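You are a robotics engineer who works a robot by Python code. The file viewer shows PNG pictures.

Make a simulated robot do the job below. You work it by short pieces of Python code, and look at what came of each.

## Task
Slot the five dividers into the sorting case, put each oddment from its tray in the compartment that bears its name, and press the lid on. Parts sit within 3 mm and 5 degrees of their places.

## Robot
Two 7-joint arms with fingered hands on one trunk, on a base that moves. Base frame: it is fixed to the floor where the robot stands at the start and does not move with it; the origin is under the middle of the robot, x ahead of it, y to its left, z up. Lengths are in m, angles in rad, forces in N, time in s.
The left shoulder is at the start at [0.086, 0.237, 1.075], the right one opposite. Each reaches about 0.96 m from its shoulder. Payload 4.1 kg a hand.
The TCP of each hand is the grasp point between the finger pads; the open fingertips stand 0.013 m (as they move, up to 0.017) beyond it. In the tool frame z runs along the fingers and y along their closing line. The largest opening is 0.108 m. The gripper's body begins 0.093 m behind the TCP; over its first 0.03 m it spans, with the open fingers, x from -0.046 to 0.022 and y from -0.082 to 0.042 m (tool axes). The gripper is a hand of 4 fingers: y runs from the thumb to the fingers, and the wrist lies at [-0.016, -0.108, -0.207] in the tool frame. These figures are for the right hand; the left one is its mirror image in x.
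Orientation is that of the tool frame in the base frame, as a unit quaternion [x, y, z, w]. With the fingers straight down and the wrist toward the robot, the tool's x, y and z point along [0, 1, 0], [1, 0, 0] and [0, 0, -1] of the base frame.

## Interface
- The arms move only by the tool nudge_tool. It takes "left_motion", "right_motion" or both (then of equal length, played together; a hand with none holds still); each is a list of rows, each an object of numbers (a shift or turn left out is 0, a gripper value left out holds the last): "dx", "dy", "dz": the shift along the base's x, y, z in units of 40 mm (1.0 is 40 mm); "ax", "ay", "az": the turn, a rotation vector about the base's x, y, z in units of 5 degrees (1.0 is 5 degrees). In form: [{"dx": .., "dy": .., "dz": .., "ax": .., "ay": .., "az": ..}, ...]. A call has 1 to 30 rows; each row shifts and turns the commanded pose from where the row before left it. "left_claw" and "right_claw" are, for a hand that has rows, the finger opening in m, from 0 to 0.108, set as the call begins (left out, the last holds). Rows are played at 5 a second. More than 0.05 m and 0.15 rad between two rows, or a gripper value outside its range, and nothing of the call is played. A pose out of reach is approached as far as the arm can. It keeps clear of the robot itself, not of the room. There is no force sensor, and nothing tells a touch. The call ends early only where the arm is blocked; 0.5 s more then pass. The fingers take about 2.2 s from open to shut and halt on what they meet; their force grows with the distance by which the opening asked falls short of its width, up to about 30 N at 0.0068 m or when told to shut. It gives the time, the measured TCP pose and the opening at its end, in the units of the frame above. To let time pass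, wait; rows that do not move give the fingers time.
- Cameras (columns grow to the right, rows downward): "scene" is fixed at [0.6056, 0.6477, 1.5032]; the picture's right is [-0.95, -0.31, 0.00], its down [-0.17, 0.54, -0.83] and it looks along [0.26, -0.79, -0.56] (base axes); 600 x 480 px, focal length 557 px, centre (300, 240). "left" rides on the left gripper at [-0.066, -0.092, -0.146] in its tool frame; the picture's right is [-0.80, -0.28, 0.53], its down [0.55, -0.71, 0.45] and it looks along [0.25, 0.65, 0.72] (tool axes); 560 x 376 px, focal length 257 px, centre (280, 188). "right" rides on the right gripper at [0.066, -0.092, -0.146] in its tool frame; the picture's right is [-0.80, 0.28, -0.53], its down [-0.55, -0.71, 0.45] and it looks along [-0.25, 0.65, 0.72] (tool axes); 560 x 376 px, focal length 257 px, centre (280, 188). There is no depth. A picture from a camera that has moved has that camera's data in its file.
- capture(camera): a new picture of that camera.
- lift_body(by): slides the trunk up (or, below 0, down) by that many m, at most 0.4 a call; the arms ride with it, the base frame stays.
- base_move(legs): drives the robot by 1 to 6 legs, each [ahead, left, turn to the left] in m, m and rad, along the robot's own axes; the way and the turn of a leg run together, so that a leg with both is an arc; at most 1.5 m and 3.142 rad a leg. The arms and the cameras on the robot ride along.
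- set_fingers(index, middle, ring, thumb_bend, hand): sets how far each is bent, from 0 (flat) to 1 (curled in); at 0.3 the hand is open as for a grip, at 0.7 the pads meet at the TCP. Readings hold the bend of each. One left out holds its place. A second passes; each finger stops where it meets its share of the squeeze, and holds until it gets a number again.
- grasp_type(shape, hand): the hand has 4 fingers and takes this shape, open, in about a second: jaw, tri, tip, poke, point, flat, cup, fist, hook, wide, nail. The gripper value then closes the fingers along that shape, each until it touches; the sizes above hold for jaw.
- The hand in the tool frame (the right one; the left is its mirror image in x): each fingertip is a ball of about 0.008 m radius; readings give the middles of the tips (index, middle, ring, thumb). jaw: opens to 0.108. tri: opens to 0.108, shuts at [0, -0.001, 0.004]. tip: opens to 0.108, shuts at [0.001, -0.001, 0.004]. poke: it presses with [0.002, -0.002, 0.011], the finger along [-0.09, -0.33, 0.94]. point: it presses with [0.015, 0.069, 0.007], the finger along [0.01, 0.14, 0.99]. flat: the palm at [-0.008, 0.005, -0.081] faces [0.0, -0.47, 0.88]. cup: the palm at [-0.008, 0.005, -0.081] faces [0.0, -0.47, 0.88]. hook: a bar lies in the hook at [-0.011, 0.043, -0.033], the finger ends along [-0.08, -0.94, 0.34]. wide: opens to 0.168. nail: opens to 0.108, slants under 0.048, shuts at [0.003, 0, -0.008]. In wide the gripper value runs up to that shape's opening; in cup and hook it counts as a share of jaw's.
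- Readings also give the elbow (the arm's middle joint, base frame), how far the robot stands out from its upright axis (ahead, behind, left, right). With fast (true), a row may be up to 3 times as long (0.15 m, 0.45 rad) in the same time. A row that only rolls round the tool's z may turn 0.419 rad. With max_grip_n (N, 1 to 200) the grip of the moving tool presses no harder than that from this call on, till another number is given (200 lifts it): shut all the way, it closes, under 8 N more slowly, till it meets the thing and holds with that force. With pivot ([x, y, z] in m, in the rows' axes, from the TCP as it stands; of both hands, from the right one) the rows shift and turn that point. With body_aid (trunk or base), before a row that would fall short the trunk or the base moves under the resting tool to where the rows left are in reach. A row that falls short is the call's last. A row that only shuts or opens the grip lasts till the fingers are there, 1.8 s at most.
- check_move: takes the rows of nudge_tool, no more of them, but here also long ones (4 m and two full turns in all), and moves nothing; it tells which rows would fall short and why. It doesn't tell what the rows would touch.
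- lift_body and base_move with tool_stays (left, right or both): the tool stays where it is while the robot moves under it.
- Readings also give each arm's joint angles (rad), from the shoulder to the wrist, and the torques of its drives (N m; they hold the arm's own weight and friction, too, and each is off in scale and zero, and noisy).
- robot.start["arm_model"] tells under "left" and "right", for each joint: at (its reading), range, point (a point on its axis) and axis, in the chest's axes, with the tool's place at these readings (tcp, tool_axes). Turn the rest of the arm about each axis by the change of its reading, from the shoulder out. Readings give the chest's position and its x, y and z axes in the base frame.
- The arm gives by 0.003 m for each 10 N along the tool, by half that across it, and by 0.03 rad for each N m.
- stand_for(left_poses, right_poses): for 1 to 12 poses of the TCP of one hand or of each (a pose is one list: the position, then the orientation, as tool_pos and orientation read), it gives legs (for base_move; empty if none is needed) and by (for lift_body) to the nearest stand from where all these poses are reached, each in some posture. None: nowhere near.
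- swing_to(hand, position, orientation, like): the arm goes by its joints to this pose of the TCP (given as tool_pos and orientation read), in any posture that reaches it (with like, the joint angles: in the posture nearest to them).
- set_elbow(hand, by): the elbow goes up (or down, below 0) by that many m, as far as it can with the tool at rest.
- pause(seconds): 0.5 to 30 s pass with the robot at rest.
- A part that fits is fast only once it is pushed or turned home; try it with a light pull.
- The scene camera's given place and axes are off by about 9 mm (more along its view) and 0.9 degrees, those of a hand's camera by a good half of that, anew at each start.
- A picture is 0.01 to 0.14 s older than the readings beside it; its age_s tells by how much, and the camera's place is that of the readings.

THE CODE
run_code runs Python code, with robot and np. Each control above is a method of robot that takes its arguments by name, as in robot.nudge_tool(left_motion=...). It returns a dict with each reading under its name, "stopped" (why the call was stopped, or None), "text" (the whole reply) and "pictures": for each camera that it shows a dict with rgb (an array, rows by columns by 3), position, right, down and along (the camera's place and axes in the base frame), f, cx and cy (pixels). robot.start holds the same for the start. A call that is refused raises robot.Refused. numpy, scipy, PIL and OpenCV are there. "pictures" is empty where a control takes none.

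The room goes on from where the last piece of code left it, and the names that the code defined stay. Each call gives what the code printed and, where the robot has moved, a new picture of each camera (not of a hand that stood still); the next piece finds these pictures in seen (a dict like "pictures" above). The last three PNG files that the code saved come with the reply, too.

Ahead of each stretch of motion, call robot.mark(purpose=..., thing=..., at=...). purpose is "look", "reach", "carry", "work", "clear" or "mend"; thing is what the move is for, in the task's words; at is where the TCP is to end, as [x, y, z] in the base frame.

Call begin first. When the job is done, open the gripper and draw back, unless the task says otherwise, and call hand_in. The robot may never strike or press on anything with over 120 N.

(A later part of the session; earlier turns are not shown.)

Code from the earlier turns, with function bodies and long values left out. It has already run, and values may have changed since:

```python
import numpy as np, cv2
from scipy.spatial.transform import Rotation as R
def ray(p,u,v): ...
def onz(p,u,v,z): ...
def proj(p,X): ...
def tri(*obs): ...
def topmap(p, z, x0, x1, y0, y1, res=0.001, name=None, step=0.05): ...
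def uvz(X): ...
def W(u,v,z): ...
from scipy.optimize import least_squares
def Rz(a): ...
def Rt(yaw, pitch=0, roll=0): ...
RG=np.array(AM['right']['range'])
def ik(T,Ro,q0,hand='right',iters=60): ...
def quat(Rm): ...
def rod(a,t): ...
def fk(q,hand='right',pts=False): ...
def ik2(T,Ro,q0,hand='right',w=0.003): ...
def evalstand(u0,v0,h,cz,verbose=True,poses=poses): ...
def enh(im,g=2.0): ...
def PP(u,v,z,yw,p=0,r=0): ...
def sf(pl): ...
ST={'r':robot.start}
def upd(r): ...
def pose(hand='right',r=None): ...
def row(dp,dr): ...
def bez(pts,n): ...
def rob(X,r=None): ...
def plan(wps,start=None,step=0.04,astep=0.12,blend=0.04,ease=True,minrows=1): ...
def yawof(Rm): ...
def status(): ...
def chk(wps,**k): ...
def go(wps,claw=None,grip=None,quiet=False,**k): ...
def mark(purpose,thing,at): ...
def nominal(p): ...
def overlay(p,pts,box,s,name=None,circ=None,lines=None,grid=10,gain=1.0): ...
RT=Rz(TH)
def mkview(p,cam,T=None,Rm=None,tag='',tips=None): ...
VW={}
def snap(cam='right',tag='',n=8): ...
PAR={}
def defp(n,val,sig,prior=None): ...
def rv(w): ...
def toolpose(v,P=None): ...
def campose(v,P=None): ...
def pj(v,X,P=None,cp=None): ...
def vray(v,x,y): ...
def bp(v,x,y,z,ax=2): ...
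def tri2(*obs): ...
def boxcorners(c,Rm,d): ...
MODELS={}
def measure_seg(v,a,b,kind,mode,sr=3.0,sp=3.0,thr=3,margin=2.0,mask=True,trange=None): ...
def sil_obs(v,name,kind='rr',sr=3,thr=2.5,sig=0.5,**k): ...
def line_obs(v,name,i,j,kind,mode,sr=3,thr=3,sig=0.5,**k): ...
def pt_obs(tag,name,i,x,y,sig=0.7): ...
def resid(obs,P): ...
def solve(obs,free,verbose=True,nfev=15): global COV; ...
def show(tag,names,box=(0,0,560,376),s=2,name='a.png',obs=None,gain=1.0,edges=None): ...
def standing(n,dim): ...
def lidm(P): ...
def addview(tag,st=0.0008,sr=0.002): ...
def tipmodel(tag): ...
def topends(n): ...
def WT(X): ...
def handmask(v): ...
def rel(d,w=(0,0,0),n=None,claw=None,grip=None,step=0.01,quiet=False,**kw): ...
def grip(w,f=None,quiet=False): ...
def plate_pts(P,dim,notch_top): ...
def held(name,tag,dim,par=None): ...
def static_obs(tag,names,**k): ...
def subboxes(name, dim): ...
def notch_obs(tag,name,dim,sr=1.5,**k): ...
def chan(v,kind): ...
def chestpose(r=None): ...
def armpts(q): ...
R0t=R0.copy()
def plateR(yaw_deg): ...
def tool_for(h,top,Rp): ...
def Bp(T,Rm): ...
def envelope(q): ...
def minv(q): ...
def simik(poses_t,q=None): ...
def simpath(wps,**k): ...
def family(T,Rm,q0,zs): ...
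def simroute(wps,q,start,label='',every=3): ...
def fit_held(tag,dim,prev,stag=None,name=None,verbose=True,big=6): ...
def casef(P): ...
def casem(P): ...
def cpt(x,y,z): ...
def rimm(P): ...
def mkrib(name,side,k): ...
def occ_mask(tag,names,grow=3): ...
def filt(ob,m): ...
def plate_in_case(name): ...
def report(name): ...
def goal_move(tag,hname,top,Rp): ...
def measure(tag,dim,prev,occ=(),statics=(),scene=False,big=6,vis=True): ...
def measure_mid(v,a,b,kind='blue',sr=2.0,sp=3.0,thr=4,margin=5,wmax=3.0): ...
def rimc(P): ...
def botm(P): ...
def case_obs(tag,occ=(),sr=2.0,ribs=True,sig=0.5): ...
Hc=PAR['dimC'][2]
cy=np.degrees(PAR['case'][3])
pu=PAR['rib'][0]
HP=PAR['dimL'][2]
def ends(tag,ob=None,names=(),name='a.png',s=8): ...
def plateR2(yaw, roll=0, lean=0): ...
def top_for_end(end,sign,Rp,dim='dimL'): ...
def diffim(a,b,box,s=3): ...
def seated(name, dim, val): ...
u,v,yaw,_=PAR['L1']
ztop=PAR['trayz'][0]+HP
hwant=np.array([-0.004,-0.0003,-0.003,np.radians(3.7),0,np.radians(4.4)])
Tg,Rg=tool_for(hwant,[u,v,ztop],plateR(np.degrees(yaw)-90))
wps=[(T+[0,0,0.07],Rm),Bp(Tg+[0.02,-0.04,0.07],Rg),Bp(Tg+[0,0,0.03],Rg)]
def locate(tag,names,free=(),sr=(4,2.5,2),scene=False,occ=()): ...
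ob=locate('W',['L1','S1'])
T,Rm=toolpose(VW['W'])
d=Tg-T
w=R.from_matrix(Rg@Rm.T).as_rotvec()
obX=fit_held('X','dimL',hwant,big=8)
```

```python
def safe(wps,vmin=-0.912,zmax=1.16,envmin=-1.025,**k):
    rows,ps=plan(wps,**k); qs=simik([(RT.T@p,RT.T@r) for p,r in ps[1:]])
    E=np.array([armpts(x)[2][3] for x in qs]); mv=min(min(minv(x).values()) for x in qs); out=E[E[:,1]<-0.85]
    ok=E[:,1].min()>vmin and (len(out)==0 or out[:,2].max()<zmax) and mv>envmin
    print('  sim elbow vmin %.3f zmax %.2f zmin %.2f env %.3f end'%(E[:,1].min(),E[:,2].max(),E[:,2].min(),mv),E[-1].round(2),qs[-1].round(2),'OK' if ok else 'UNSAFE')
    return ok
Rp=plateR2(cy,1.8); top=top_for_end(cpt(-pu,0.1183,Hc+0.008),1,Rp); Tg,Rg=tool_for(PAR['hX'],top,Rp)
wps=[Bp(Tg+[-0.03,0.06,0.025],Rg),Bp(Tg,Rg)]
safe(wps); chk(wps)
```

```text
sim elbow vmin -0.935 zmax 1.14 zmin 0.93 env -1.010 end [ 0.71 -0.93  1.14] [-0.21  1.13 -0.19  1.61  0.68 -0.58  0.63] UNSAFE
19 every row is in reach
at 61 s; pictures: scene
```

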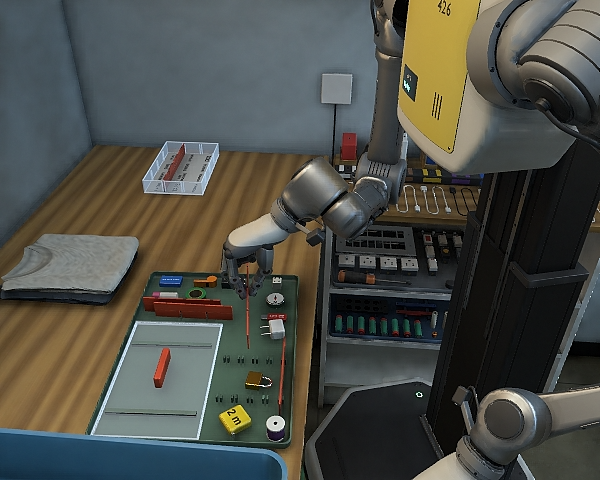

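```python
def posture(T,Rm,ez=None,ev=None,q0=None):
    c,Rc=chestpose(); Tc=Rc.T@(T-c); Rcc=Rc.T@Rm
    def f(q):
        t,r,P,A=fk(q,'right',True); E=c+Rc@P[3]
        return np.r_[t-Tc,0.3*R.from_matrix(r@Rcc.T).as_rotvec(),0.1*((E[2]-ez) if ez is not None else (E[1]-ev))]
    s=least_squares(f,np.clip(q0 if q0 is not None else QCASE,RG[:,0]+1e-3,RG[:,1]-1e-3),bounds=(RG[:,0]+0.03,RG[:,1]-0.03),max_nfev=80)
    return s.x,np.linalg.norm(s.fun[:6])
QCASE=np.array([-0.06,0.8,0.1,1.5,0.8,-0.8,0.0])
def swingsim(q1,q0=None,h=None,dim='dimL',n=12,pr=True):
    q0=np.array(q0 if q0 is not None else ST['r']['right_joint angles']); out=[]
    for s in np.linspace(0,1,n+1):
        q=q0+(q1-q0)*s; T,Ro,P,A=armpts(q); low=T[2]-0.012; vm=min(minv(q).values())
        if h is not None:
            X=T+(plate_pts(PAR,dim,True)@rv(h[3:]).T+h[:3])@Ro.T; low=X[:,2].min(); vm=min(vm,X[:,1].min())
        out.append((T,low,P[3],vm,np.degrees(np.arccos(-Ro[2,2]))))
        if pr: print('  %.2f'%s,T.round(3),'low %.3f'%low,'elbow',P[3].round(2),'vmin %.3f'%vm,'tilt %.0f'%out[-1][4])
    return out
Th=Tg+[0,0.01,0.04]
q1,e=posture(Th,Rg,ez=1.03); print(q1.round(2),e); swingsim(q1,h=PAR['hX']);
```

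```text
[-0.12  0.72  0.32  1.71  0.66 -1.08  0.13] 5.626026261204164e-09
  0.00 [ 0.894 -0.288  0.856] low 0.824 elbow [ 0.65 -0.6   0.93] vmin -0.680 tilt 4
  0.08 [ 0.923 -0.327  0.824] low 0.786 elbow [ 0.66 -0.63  0.93] vmin -0.701 tilt 3
  0.17 [ 0.951 -0.372  0.798] low 0.756 elbow [ 0.67 -0.65  0.93] vmin -0.722 tilt 6
  0.25 [ 0.977 -0.419  0.777] low 0.733 elbow [ 0.67 -0.67  0.93] vmin -0.744 tilt 9
  0.33 [ 1.001 -0.47   0.762] low 0.717 elbow [ 0.68 -0.69  0.94] vmin -0.766 tilt 12
  0.42 [ 1.025 -0.521  0.753] low 0.708 elbow [ 0.68 -0.71  0.95] vmin -0.787 tilt 13
  0.50 [ 1.047 -0.574  0.751] low 0.707 elbow [ 0.69 -0.73  0.95] vmin -0.809 tilt 13
  0.58 [ 1.068 -0.627  0.756] low 0.714 elbow [ 0.69 -0.75  0.96] vmin -0.830 tilt 13
  0.67 [ 1.088 -0.68   0.767] low 0.727 elbow [ 0.69 -0.78  0.97] vmin -0.850 tilt 11
  0.75 [ 1.108 -0.733  0.785] low 0.747 elbow [ 0.7  -0.8   0.99] vmin -0.870 tilt 9
  0.83 [ 1.126 -0.784  0.811] low 0.774 elbow [ 0.7  -0.81  1.  ] vmin -0.908 tilt 6
  0.92 [ 1.143 -0.833  0.843] low 0.808 elbow [ 0.7  -0.83  1.01] vmin -0.957 tilt 2
  1.00 [ 1.159 -0.881  0.882] low 0.849 elbow [ 0.7  -0.85  1.03] vmin -1.005 tilt 4
at 61 s; pictures: none, as the robot has not moved
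```

```python
Tn,Rn=toolpose(VW['X'])
for via in [(1.10,-0.45,0.87,0),(1.2,-0.5,0.87,0),(1.25,-0.62,0.87,0),(0.98,-0.6,0.87,0),(1.05,-0.55,0.95,0),(1.05,-0.55,0.87,30),(1.05,-0.55,0.87,-30),(1.18,-0.55,0.87,-30),(1.18,-0.55,0.87,30)]:
    print(via,end=''); safe([Bp(np.array(via[:3]),Rz(np.radians(via[3]))@Rg),Bp(Tg+[0,0.05,0.025],Rg),Bp(Tg,Rg)],blend=0.15)
```

```text
(1.1, -0.45, 0.87, 0)  sim elbow vmin -0.914 zmax 1.10 zmin 0.93 env -0.989 end [ 0.7  -0.91  1.1 ] [-0.21  1.   -0.02  1.62  0.71 -0.71  0.43] UNSAFE
(1.2, -0.5, 0.87, 0)  sim elbow vmin -0.911 zmax 1.10 zmin 0.93 env -0.986 end [ 0.7  -0.91  1.1 ] [-0.21  0.98 -0.    1.62  0.71 -0.73  0.41] OK
(1.25, -0.62, 0.87, 0)  sim elbow vmin -0.914 zmax 1.10 zmin 0.93 env -0.989 end [ 0.7  -0.91  1.1 ] [-0.21  1.   -0.02  1.62  0.71 -0.71  0.43] UNSAFE
(0.98, -0.6, 0.87, 0)  sim elbow vmin -0.936 zmax 1.15 zmin 0.93 env -1.011 end [ 0.71 -0.94  1.15] [-0.21  1.15 -0.2   1.61  0.68 -0.57  0.64] UNSAFE
(1.05, -0.55, 0.95, 0)  sim elbow vmin -0.897 zmax 1.08 zmin 0.93 env -0.978 end [ 0.7  -0.9   1.08] [-0.19  0.91  0.07  1.62  0.71 -0.79  0.32] OK
(1.05, -0.55, 0.87, 30)  sim elbow vmin -0.934 zmax 1.14 zmin 0.93 env -1.009 end [ 0.71 -0.93  1.14] [-0.21  1.13 -0.19  1.61  0.68 -0.58  0.63] UNSAFE
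(1.05, -0.55, 0.87, -30)  sim elbow vmin -0.911 zmax 1.10 zmin 0.93 env -0.986 end [ 0.7  -0.91  1.1 ] [-0.21  0.98 -0.01  1.62  0.71 -0.72  0.41] OK
(1.18, -0.55, 0.87, -30)  sim elbow vmin -0.903 zmax 1.09 zmin 0.93 env -0.978 end [ 0.7  -0.9   1.09] [-0.2   0.94  0.04  1.62  0.71 -0.76  0.36] OK
(1.18, -0.55, 0.87, 30)  sim elbow vmin -0.925 zmax 1.12 zmin 0.93 env -1.000 end [ 0.71 -0.92  1.12] [-0.21  1.06 -0.1   1.61  0.7  -0.65  0.52] UNSAFE
at 61 s; pictures: none, as the robot has not moved
```

```python
for via in [(1.10,-0.45,0.96),(1.15,-0.5,0.96),(1.12,-0.5,1.0),(1.15,-0.6,0.98),(1.1,-0.6,1.0)]:
    print(via,end=''); safe([Bp(np.array(via),Rg),Bp(Tg+[0,0.03,0.03],Rg),Bp(Tg,Rg)],blend=0.15)
wps=[Bp(np.array([1.15,-0.52,0.98]),Rg),Bp(Tg+[0,0.03,0.03],Rg),Bp(Tg,Rg)]
if safe(wps,blend=0.15):
    go(wps,blend=0.15)
    ob=measure('Y','dimL','hX',statics=['DB'],big=8); ends('Y',ob)
```

```text
(1.1, -0.45, 0.96)  sim elbow vmin -0.879 zmax 1.06 zmin 0.93 env -0.979 end [ 0.7  -0.88  1.06] [-0.17  0.83  0.16  1.62  0.7  -0.86  0.23] OK
(1.15, -0.5, 0.96)  sim elbow vmin -0.880 zmax 1.06 zmin 0.93 env -0.979 end [ 0.7  -0.88  1.06] [-0.17  0.84  0.15  1.62  0.7  -0.86  0.23] OK
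(1.12, -0.5, 1.0)  sim elbow vmin -0.863 zmax 1.04 zmin 0.93 env -0.979 end [ 0.7  -0.86  1.04] [-0.15  0.77  0.22  1.61  0.68 -0.92  0.15] OK
(1.15, -0.6, 0.98)  sim elbow vmin -0.878 zmax 1.06 zmin 0.93 env -0.979 end [ 0.7  -0.88  1.06] [-0.17  0.83  0.16  1.62  0.7  -0.87  0.22] OK
(1.1, -0.6, 1.0)  sim elbow vmin -0.871 zmax 1.05 zmin 0.93 env -0.979 end [ 0.7  -0.87  1.05] [-0.16  0.8   0.19  1.62  0.69 -0.89  0.19] OK
  sim elbow vmin -0.873 zmax 1.05 zmin 0.93 env -0.979 end [ 0.7  -0.87  1.05] [-0.16  0.81  0.18  1.62  0.69 -0.89  0.2 ] OK
t 66.5 uvz [ 1.1589 -0.8901  0.8426] yaw 0.41 tilt [-3.2  -0.55  0.02] w 0.0001 q [-0.164, 0.791, 0.204, 1.642, 0.674, -0.918, 0.194] elbow [ 0.7  -0.87  1.04] chest z 1.3098
  tips [[0.0089, 0.0055, 0.0042], [-0.0092, 0.0069, 0.0042], [-0.0276, -0.0043, -0.0708], [0.001, -0.0084, 0.0029]] bend [0.7, 0.7, 1.0, 0.69] tq [6.35, 18.91, 7.71, 5.96, -1.05, 0.74, -0.01]
  err mm [0.1 1.1 0.7] deg [-0.39  0.42  0.08]
n 394 median|r| px 0.19 frac>1px 0.02
  v_Y [ 1.8  0.1  1.1  2.7 -2.2 -1.2] +- [0.1 0.1 0.1 1.6 1.9 0.7]
  held [-3.5  1.3 -4.3] [ 5.99 -0.14 -2.69]
   topP [-24.5 119.5  46.6]
   botP [-26.  119.2  13.9]
   topM [ -20.8 -118.3   48.7]
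   botM [ -22.4 -118.6   16. ]
at 66 s; pictures: scene, right, a.png
```

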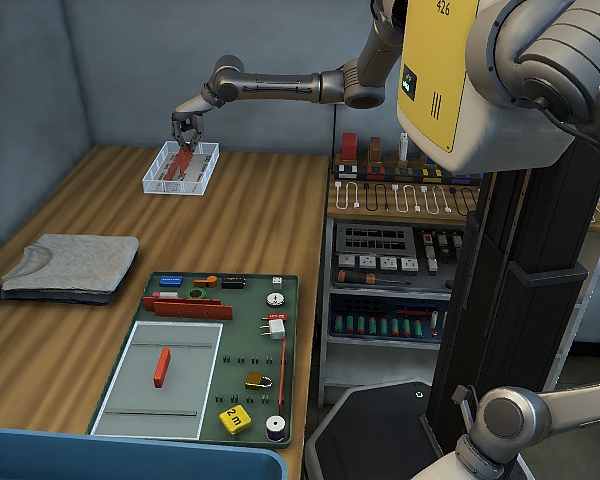

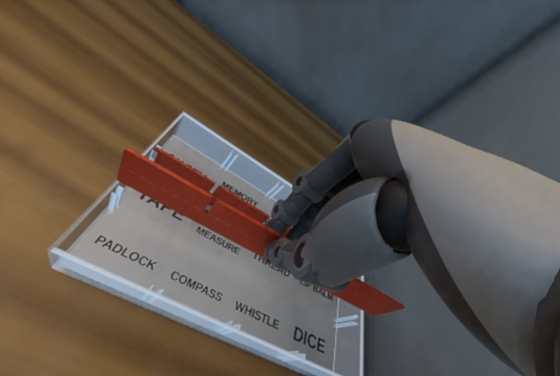

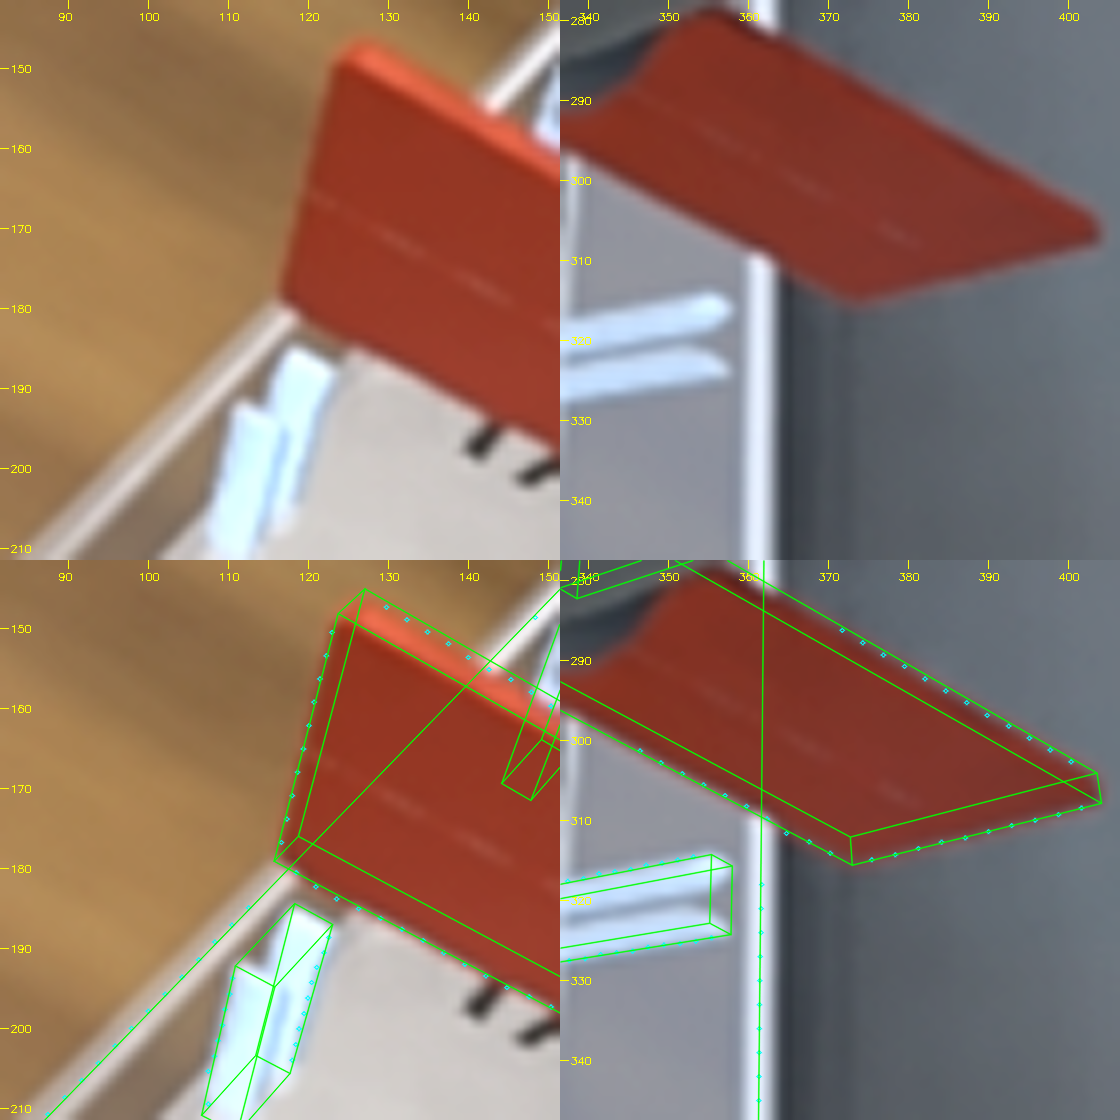

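```python
def fit_held(tag,dim,prev,stag=None,name=None,verbose=True,big=6,behind=()):
    name=name or 'h'+tag
    defp(name,PAR[prev] if isinstance(prev,str) else prev,[.003,.002,.003,.1,.1,.15]); held(name,tag,dim)
    m=occ_mask(tag,behind,2) if len(behind) else None
    for it,sr in enumerate([big,big,4,2.5,2]):
        ob=sil_obs(VW[tag],name,kind='red',thr=5,sr=sr)
        if it>=3: ob+=notch_obs(tag,name,dim)
        if m is not None: ob=filt(ob,m)
        solve(ob,[name],verbose=verbose and it==4,nfev=5)
    if verbose: print('  deg',np.degrees(PAR[name][3:]).round(2))
    return ob
def measure(tag,dim,prev,statics=(),big=6,new=True):
    if new: snap('right',tag); addview(tag,0.001,0.003)
    h='h'+tag; obh=fit_held(tag,dim,prev,verbose=False,big=big,behind=statics)
    for it,sr in enumerate([3,2,1.5]):
        ob=case_obs(tag,[h]+list(statics),sr=sr)
        solve(ob,['v_'+tag],verbose=it==2,nfev=5)
    if statics: obh=fit_held(tag,dim,PAR[h].copy(),verbose=False,big=2.5,behind=statics)
    print('  held',(PAR[h][:3]*1000).round(1),np.degrees(PAR[h][3:]).round(2)); report(h)
    return ob+obh
ob=measure('Y','dimL','hX',statics=['DB'],big=8,new=False)
Rp=plateR2(cy,1.8); top=top_for_end(cpt(-pu,0.1183,Hc+0.0005),1,Rp); d,w=goal_move('Y','hY',top,Rp); print(d,np.degrees(w))
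rel(d,w,n=3)
ob=measure('Z','dimL','hY',statics=['DB'],big=4); ends('Z',ob)
```

```text
n 354 median|r| px 0.19 frac>1px 0.02
  v_Y [ 1.8  0.1  1.2  3.  -2.1 -1.3] +- [0.1 0.1 0.2 1.6 1.9 0.7]
  held [-3.5  1.1 -3.9] [ 5.23 -0.22 -2.69]
   topP [-24.7 119.5  46.1]
   botP [-25.8 119.2  13.3]
   topM [ -21.1 -118.3   48.5]
   botM [ -22.1 -118.7   15.8]
[-0.0018 -0.0003 -0.0104] [-1.122  -1.9625 -0.8369]
t 67.6 uvz [ 1.1576 -0.8905  0.8339] yaw -0.34 tilt [-5.54 -1.46  0.07] w 0.0007 q [-0.176, 0.75, 0.206, 1.639, 0.609, -0.866, 0.199] elbow [ 0.69 -0.86  1.03] chest z 1.3098
  tips [[0.0089, 0.0055, 0.0042], [-0.0092, 0.0069, 0.0042], [-0.0276, -0.0043, -0.0708], [0.001, -0.0084, 0.0029]] bend [0.7, 0.7, 1.0, 0.69] tq [5.33, 17.67, 7.54, 6.27, -1.17, 0.73, -0.03]
n 356 median|r| px 0.16 frac>1px 0.02
  v_Z [ 1.3  0.8  0.3  2.5 -0.2  0.5] +- [0.1 0.1 0.1 1.5 1.8 0.6]
  held [-3.4  1.2 -3.8] [ 5.32 -0.29 -2.63]
   topP [-24.7 120.3  33.2]
   botP [-24.6 119.3   0.4]
   topM [ -24.2 -117.5   40.2]
   botM [ -24.1 -118.5    7.4]
at 68 s; pictures: scene, right, a.png
```

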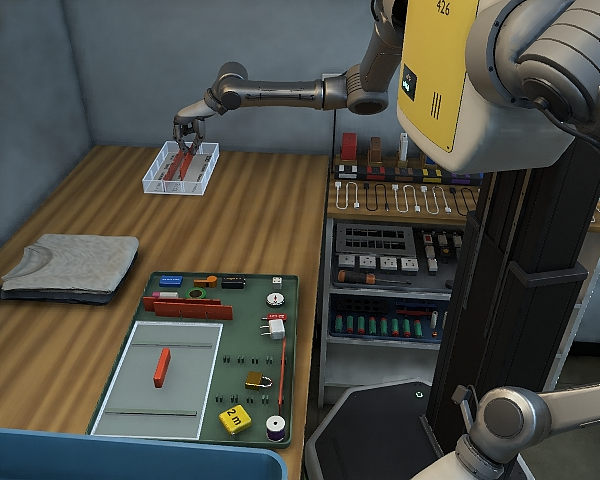

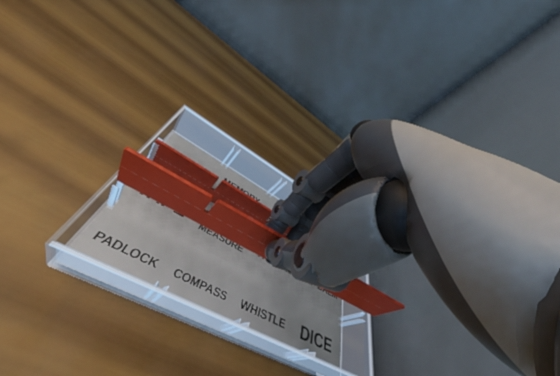

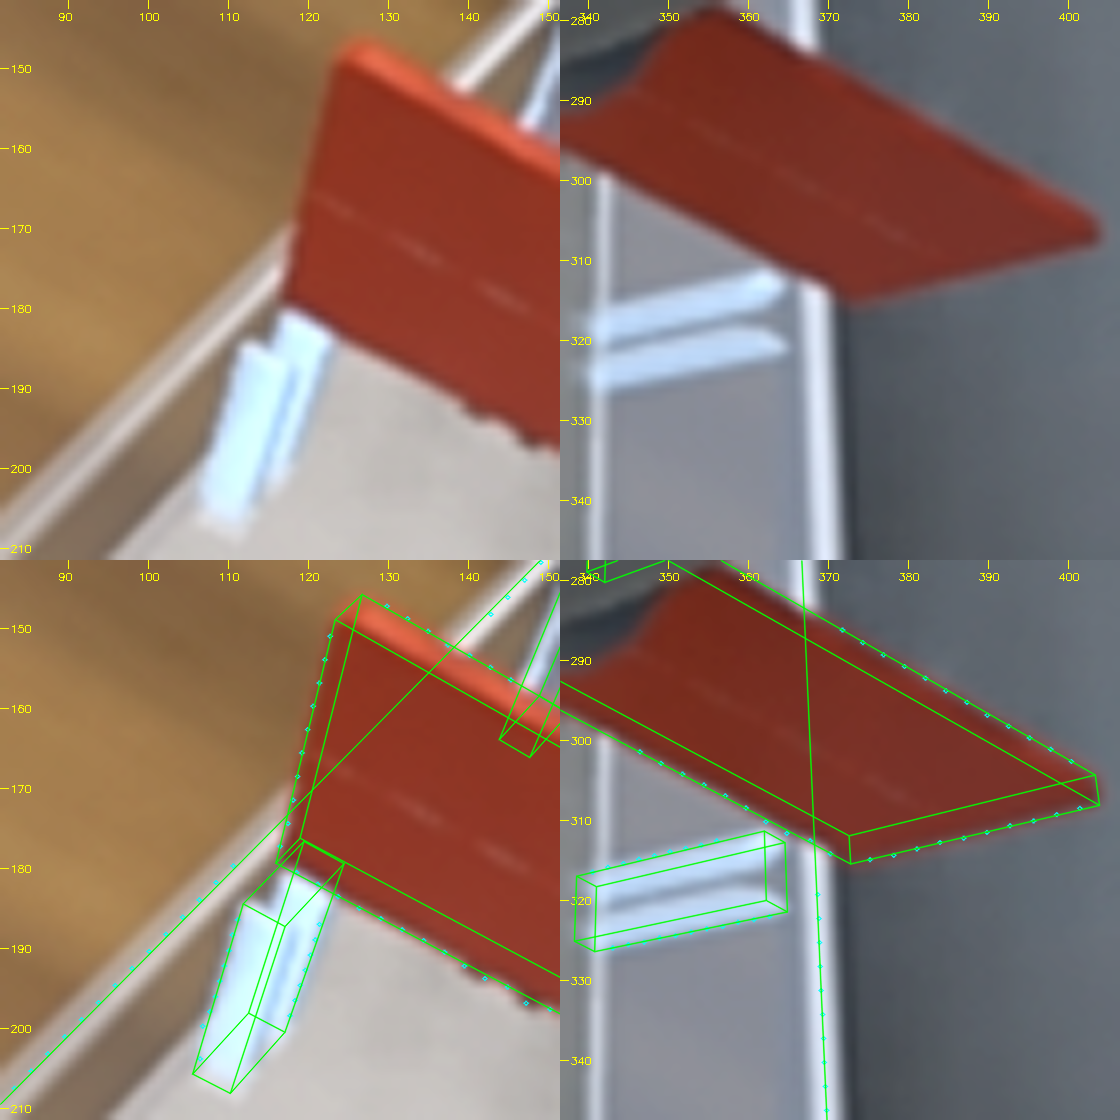

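```python
top=top_for_end(cpt(-pu,0.1185,Hc-0.0075),1,Rp); d,w=goal_move('Z','hZ',top,Rp); print(d,np.degrees(w))
upd(robot.nudge_tool(right_motion=[row(RT@[d[0],d[1],-0.0003],RT@w)]+[row([0,0,(d[2]+0.0003)/2],[0,0,0])]*2))
ob=measure('Z2','dimL','hZ',statics=['DB'],big=3); e=plate_in_case('hZ2')
if abs(e['botP'][0]+pu)<0.0015 and e['botP'][2]<-0.005 and abs(e['botM'][0]+pu)<0.002:
    d,w=goal_move('Z2','hZ2',cpt(-pu,0,Hc+HP-0.017),plateR(cy)); print(d,np.degrees(w))
    rel(d,w,n=4)
    ob=measure('Z3','dimL','hZ2',statics=['DB'],big=3); ends('Z3',ob)
else: ends('Z2',ob)
```

```text
[-0.0004 -0.0008 -0.0077] [-0.1221  0.1664 -0.115 ]
n 357 median|r| px 0.17 frac>1px 0.02
  v_Z2 [ 1.8  0.2  1.1  2.8 -1.7  0. ] +- [0.1 0.1 0.1 1.5 1.8 0.6]
  held [-3.4  1.2 -3.7] [ 5.   -0.44 -2.64]
   topP [-24.7 119.3  25.2]
   botP [-24.5 118.2  -7.5]
   topM [ -24.3 -118.5   33. ]
   botM [ -24.  -119.6    0.2]
[-0.0004 -0.0003 -0.0132] [ 1.8484  0.4839 -0.1061]
t 70.0 uvz [ 1.1571 -0.8908  0.811 ] yaw -0.67 tilt [-4.85  0.35 -0.01] w 0.0006 q [-0.162, 0.742, 0.192, 1.578, 0.648, -0.829, 0.171] elbow [ 0.69 -0.86  1.03] chest z 1.3098
  tips [[0.0089, 0.0055, 0.0042], [-0.0092, 0.0069, 0.0042], [-0.0276, -0.0043, -0.0708], [0.001, -0.0084, 0.0029]] bend [0.7, 0.7, 1.0, 0.69] tq [5.65, 19.07, 7.82, 6.02, -1.15, 0.75, 0.06]
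n 337 median|r| px 0.12 frac>1px 0.03
  v_Z3 [ 1.3 -0.6  1.   1.9 -0.5 -1.6] +- [0.1 0.1 0.1 1.4 1.8 0.7]
  held [-3.4  1.2 -3.6] [ 4.4  -0.34 -2.93]
   topP [-25.3 118.7  14.6]
   botP [-25.1 118.7 -18.1]
   topM [ -24.8 -119.2   14.9]
   botM [ -24.5 -119.2  -17.8]
at 70 s; pictures: scene, right, a.png
```

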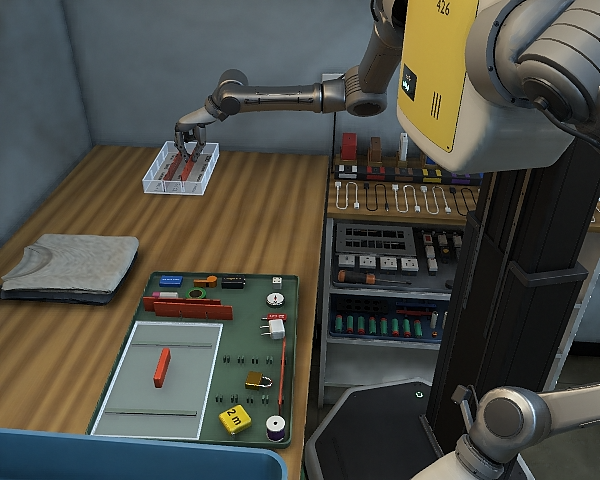

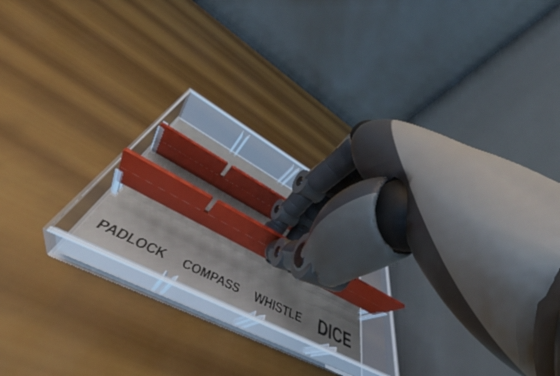

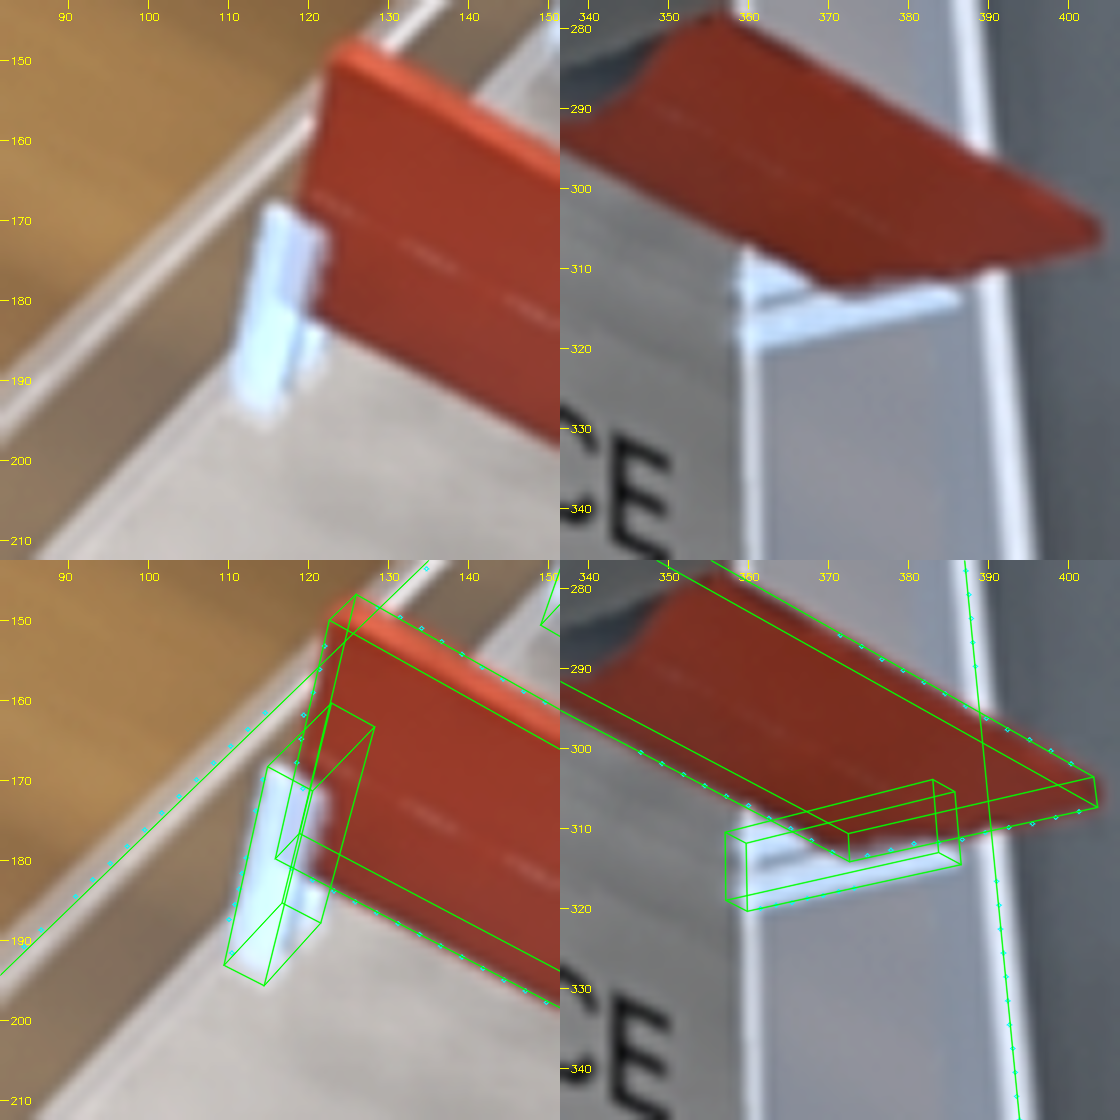

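```python
mark('work','second long divider',WT(cpt(-pu,0.004,Hc-0.007)))
rel([0,0.0002,-0.019],step=0.006)
ob=measure('Z4','dimL','hZ3',statics=['DB'],big=2.5); e=plate_in_case('hZ4')
seated('DF','dimL',[-pu,0,-0.0023,0,0,0])
if e['topP'][2]<-0.001 and e['topM'][2]<-0.001:
    mark('clear','second long divider',WT(cpt(-pu,0.004,Hc+0.05)))
    grip(0.009,quiet=True); snap('right','Z5'); addview('Z5')
ends('Z4',ob)
```

```text
t 71.3 uvz [ 1.1571 -0.8924  0.7941] yaw -0.67 tilt [-4.85  0.35 -0.01] w 0.0007 q [-0.154, 0.724, 0.178, 1.534, 0.642, -0.791, 0.15] elbow [ 0.69 -0.85  1.03] chest z 1.3098
  tips [[0.0089, 0.0055, 0.0042], [-0.0092, 0.0064, 0.0039], [-0.0276, -0.0043, -0.0708], [0.001, -0.0084, 0.0029]] bend [0.7, 0.7, 1.0, 0.69] tq [4.72, 16.72, 6.49, 5.43, -0.99, 0.3, 0.01]
n 332 median|r| px 0.08 frac>1px 0.03
  v_Z4 [ 1.7  0.6  1.1  2.1 -0.2 -0.1] +- [0.1 0.1 0.1 1.3 1.8 0.7]
  held [-3.6  1.4 -3.5] [ 4.3   0.08 -2.94]
   topP [-25.6 118.5  -1.5]
   botP [-25.3 118.7 -34.3]
   topM [ -24.7 -119.3   -2.9]
   botM [ -24.3 -119.1  -35.6]
at 73 s; pictures: scene, right, a.png
```

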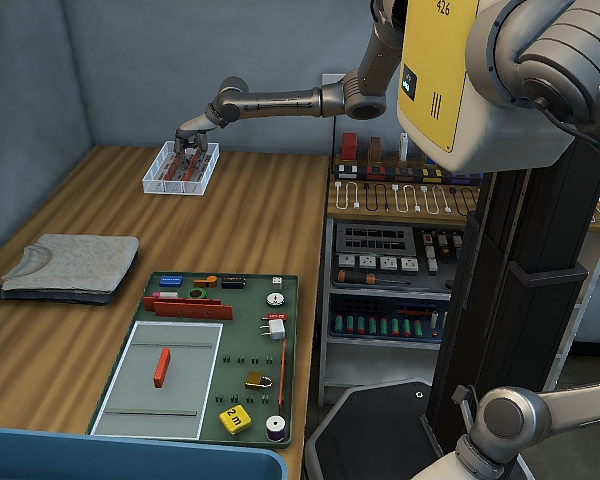

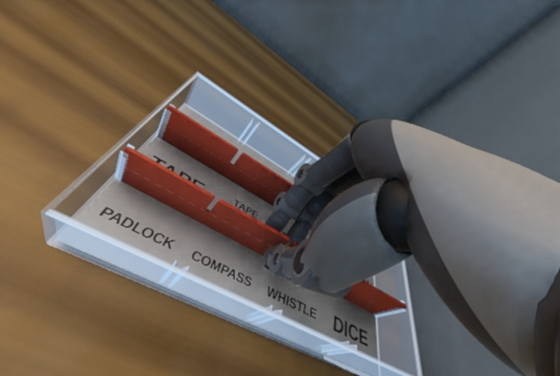

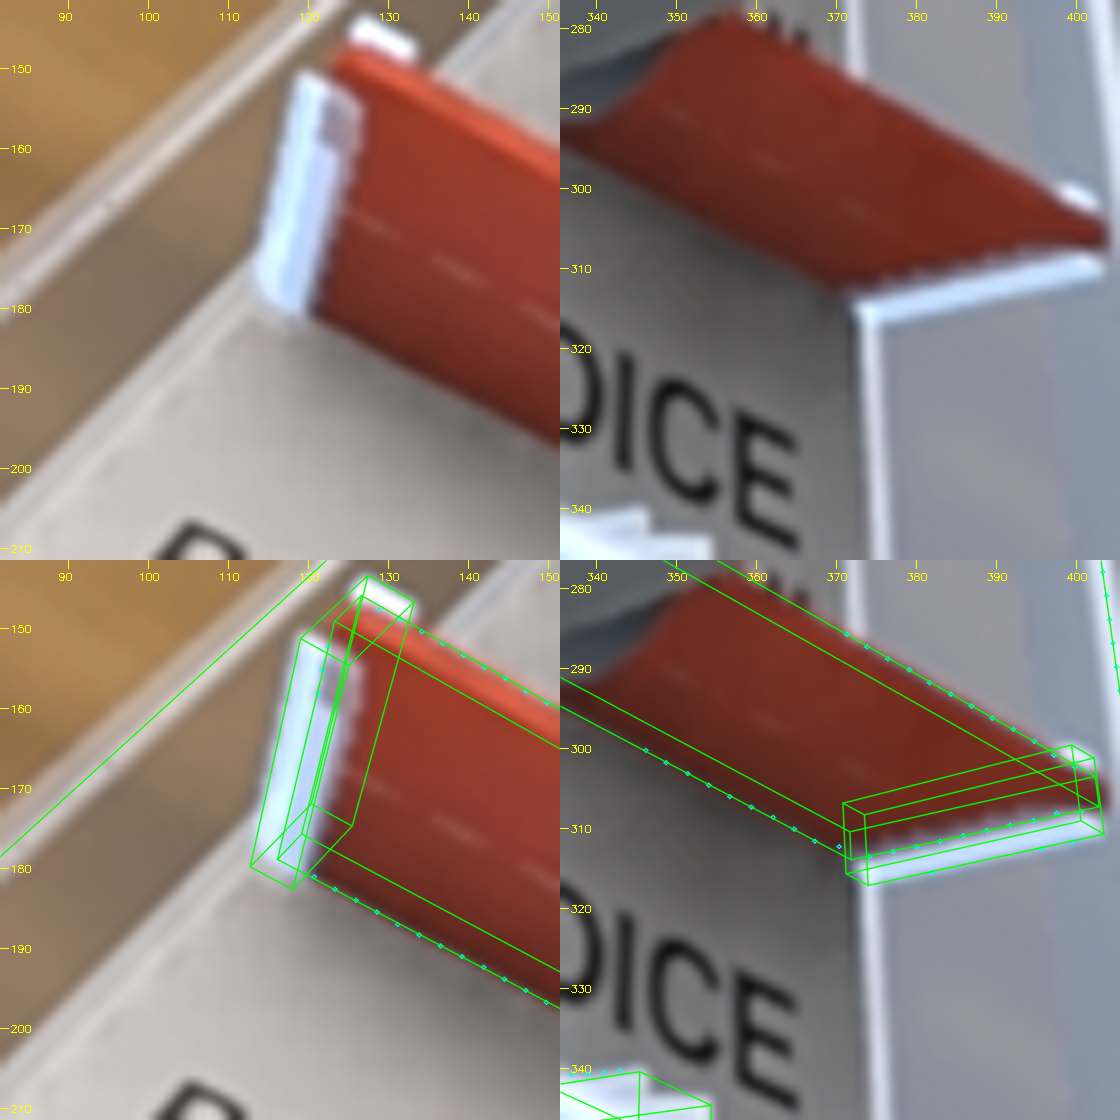

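```python
u,v,yaw,_=PAR['S1']
hwant=np.array([0,0.0005,-0.0035,np.radians(4.5),0,np.radians(0)])
Tg,Rg=tool_for(hwant,[u,v,ztop],plateR(np.degrees(yaw)-90)); print(Tg)
T,Rm=pose()
wps=[(T+[0,0,0.065],Rm),Bp(Tg+[0.03,-0.05,0.065],Rg),Bp(Tg+[0,0,0.03],Rg)]
q=simroute(wps,ST['r']['right_joint angles'],pose()); chk(wps); chk(wps+[Bp(Tg,Rg),Bp(Tg+[0,0,0.055],Rg)])
pv=PAR['rib'][1]
T2,R2=tool_for(hwant,cpt(0,-pv,Hc+HP+0.01),plateR(cy-90))
for q0 in (q,posture(Tg+[0,0,0.055],Rg,ev=-0.55,q0=q)[0]):
  for via,yw in [((1.05,-0.42,0.93),-10),((1.15,-0.55,0.93),-20),((1.15,-0.55,0.88),-20)]:
    simroute([Bp(np.array(via),Rz(np.radians(yw))@Rg),Bp(T2+[0,0.03,0.03],R2),Bp(T2,R2)],q0,Bp(Tg+[0,0,0.055],Rg))
```

```text
[ 0.8202 -0.1644  0.7939]
 end q [-0.29 -0.36 -1.    1.57 -1.06 -1.36  1.1 ] elbow end [ 0.52 -0.47  0.97] elbow vmin -0.869 zmin 0.93 zmax 1.04 env -0.979 margin 0.04 j2 err 0.000
24 every row is in reach
27 every row is in reach
 end q [ 0.42  0.39  0.61  1.06 -0.61 -1.41  1.28] elbow end [ 0.87 -0.69  1.01] elbow vmin -0.687 zmin 0.93 zmax 1.01 env -0.937 margin 0.03 j2 err 0.000
 end q [ 0.42  0.4   0.6   1.07 -0.6  -1.41  1.29] elbow end [ 0.86 -0.69  1.01] elbow vmin -0.689 zmin 0.93 zmax 1.01 env -0.937 margin 0.03 j2 err 0.000
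 end q [ 0.4   0.41  0.56  1.07 -0.56 -1.43  1.31] elbow end [ 0.86 -0.7   1.01] elbow vmin -0.696 zmin 0.93 zmax 1.01 env -0.937 margin 0.03 j2 err 0.000
 end q [ 0.24  0.76 -0.07  1.19  0.05 -1.58  1.73] elbow end [ 0.83 -0.81  1.05] elbow vmin -0.813 zmin 0.94 zmax 1.05 env -0.937 margin 0.08 j6 err 0.000
 end q [ 0.23  0.79 -0.11  1.2   0.09 -1.58  1.75] elbow end [ 0.83 -0.82  1.05] elbow vmin -0.819 zmin 0.94 zmax 1.05 env -0.937 margin 0.09 j6 err 0.000
 end q [ 0.23  0.82 -0.16  1.21  0.14 -1.58  1.79] elbow end [ 0.83 -0.83  1.06] elbow vmin -0.828 zmin 0.94 zmax 1.06 env -0.937 margin 0.10 j6 err 0.000
at 73 s; pictures: scene
```

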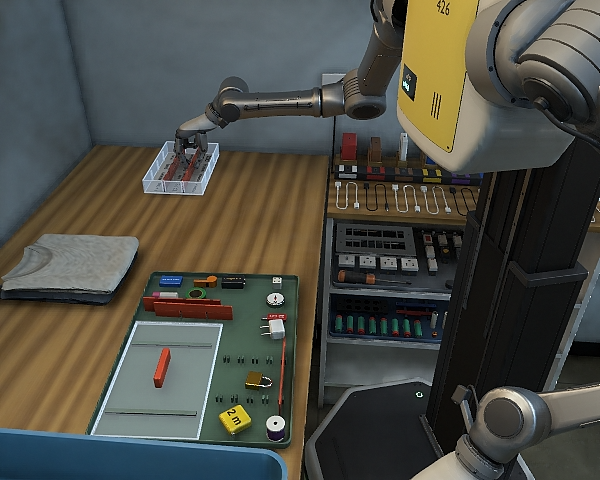

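```python
mark('reach','first short divider',WT(Tg))
go(wps,claw=0.016)
ob=locate('S1a',['S1'],free=[])
T,Rm=toolpose(VW['S1a']); print(T,(MODELS['S1e'](PAR)-T)@Rm,Tg-T)
show('S1a',['S1','S2','S3','lid'],name='a.png',obs=ob);
```

```text
t 78.7 uvz [ 0.8185 -0.1657  0.8248] yaw 3.43 tilt [-4.15 -0.21  0.01] w 0.0162 q [0.244, -0.063, -1.388, 1.689, -0.515, -1.843, 1.559] elbow [ 0.72 -0.52  0.94] chest z 1.3097
  tips [[0.009, 0.0146, 0.0058], [-0.0097, 0.016, 0.004], [-0.0266, -0.0079, -0.0602], [0.0007, -0.0166, 0.0028]] bend [0.64, 0.64, 0.95, 0.64] tq [6.48, -8.76, 1.85, 7.86, -1.69, 0.04, 0.02]
  err mm [-1.7 -1.3  0.9] deg [-0.23  0.34 -0.13]
n 82 median|r| px 0.38 frac>1px 0.06
  v_S1a [ 0.8 -1.4 -1.1 -0.8 -2.3 -0.7] +- [0.3 0.2 0.6 2.8 2.8 2.3]
[ 0.8194 -0.1665  0.8237] [[-0.0716 -0.0012  0.0266]
 [ 0.0761 -0.0017  0.0258]] [ 0.0008  0.0022 -0.0298]
at 79 s; pictures: scene, right, a.png
```

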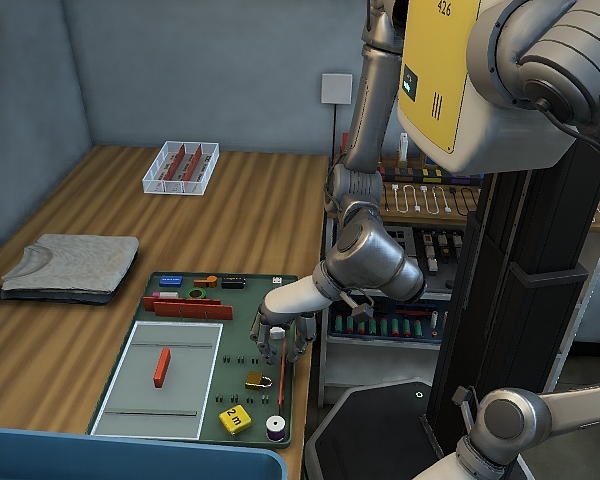

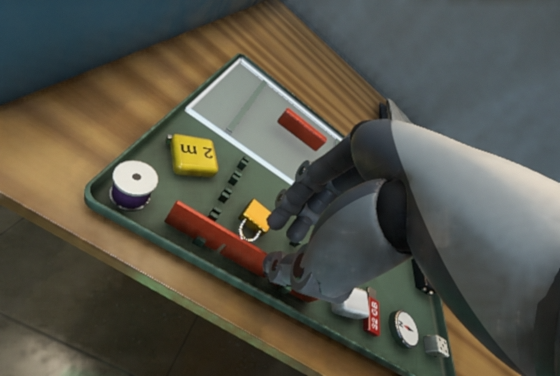

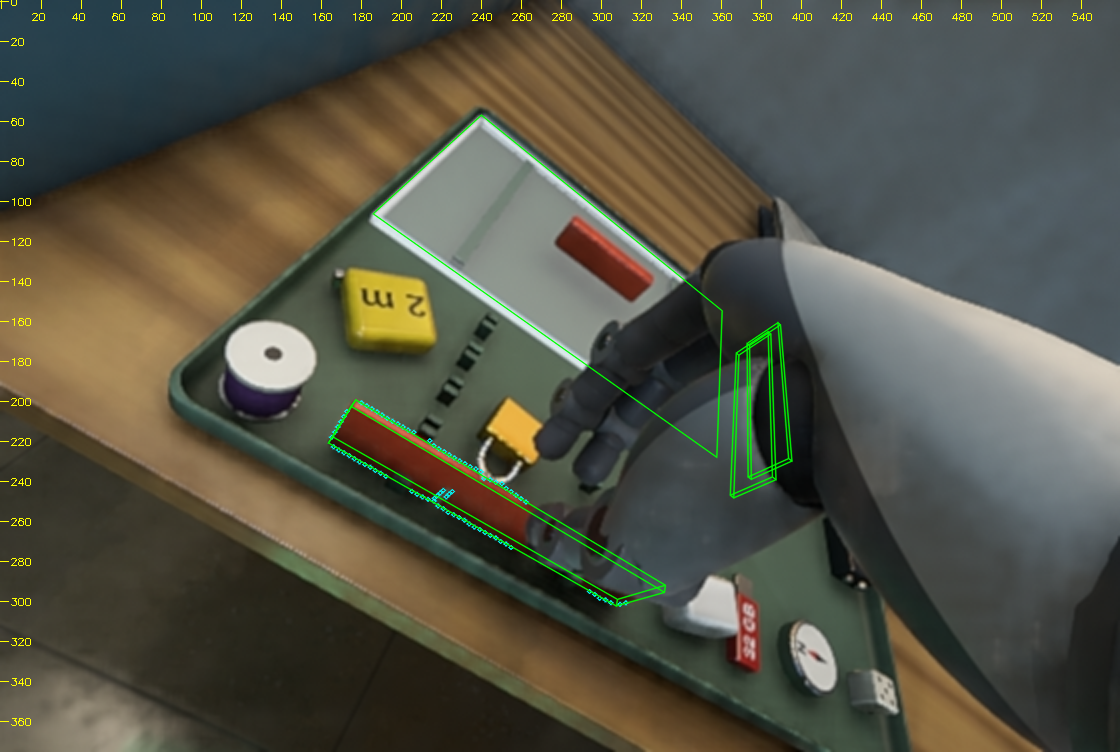

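```python
hwant=np.array([-0.005,0.0005,-0.003,np.radians(4.5),0,0])
Tg,Rg=tool_for(hwant,[u,v,ztop],plateR(np.degrees(yaw)-90))
d=Tg-T; d[2]=Tg[2]-0.8242; w=R.from_matrix(Rg@Rm.T).as_rotvec(); print(d)
rel(d,w,n=4,claw=0.011,quiet=True)
grip(0.0,8)
mark('carry','first short divider',WT(cpt(0.005,-pv,Hc-0.005)))
upd(robot.nudge_tool(right_motion=[row(RT@[x,y,z],[0,0,0]) for x,y,z in ((0,0,0.005),(0,0,0.009),(0.002,-0.002,0.014),(0.012,-0.012,0.018),(0.012,-0.012,0.014))])); status()
snap('right','S1b'); addview('S1b'); obX=fit_held('S1b','dimS',hwant,big=6)
show('S1b',['hS1b'],(150,140,380,330),5,'a.png',obX);
```

```text
[ 0.0004  0.0072 -0.0298]
t 80.9 uvz [ 0.8198 -0.1574  0.7949] yaw 3.42 tilt [-4.7   0.2  -0.01] w 0.0003 q [0.339, -0.033, -1.482, 1.618, -0.401, -1.817, 1.724] elbow [ 0.75 -0.51  0.95] chest z 1.31
  tips [[0.0105, 0.0079, 0.0041], [-0.0088, 0.007, 0.0039], [-0.027, -0.0084, -0.0596], [0.0002, -0.0077, 0.0033]] bend [0.7, 0.7, 0.95, 0.7] tq [7.8, -8.11, 2.56, 6.99, -1.74, -0.11, 0.07]
t 82.4 uvz [ 0.8469 -0.1838  0.8539] yaw 3.41 tilt [-4.63  0.29 -0.01] w 0.0006 q [0.394, 0.031, -1.424, 1.836, -0.361, -1.953, 1.634] elbow [ 0.78 -0.53  0.96] chest z 1.3096
  tips [[0.0096, 0.0067, 0.0038], [-0.0106, 0.0076, 0.004], [-0.0268, -0.0035, -0.0714], [0.0008, -0.0068, 0.0028]] bend [0.7, 0.7, 1.0, 0.71] tq [9.88, -6.72, 3.16, 6.98, -1.79, -0.17, 0.04]
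n 78 median|r| px 0.12 frac>1px 0.04
  hS1b [-5.   0.9 -5.6 83.6 12.9 19.8] +- [0.2 0.4 0.6 8.5 9.6 4.9]
  deg [4.79 0.74 1.13]
at 82 s; pictures: scene, right, a.png
```

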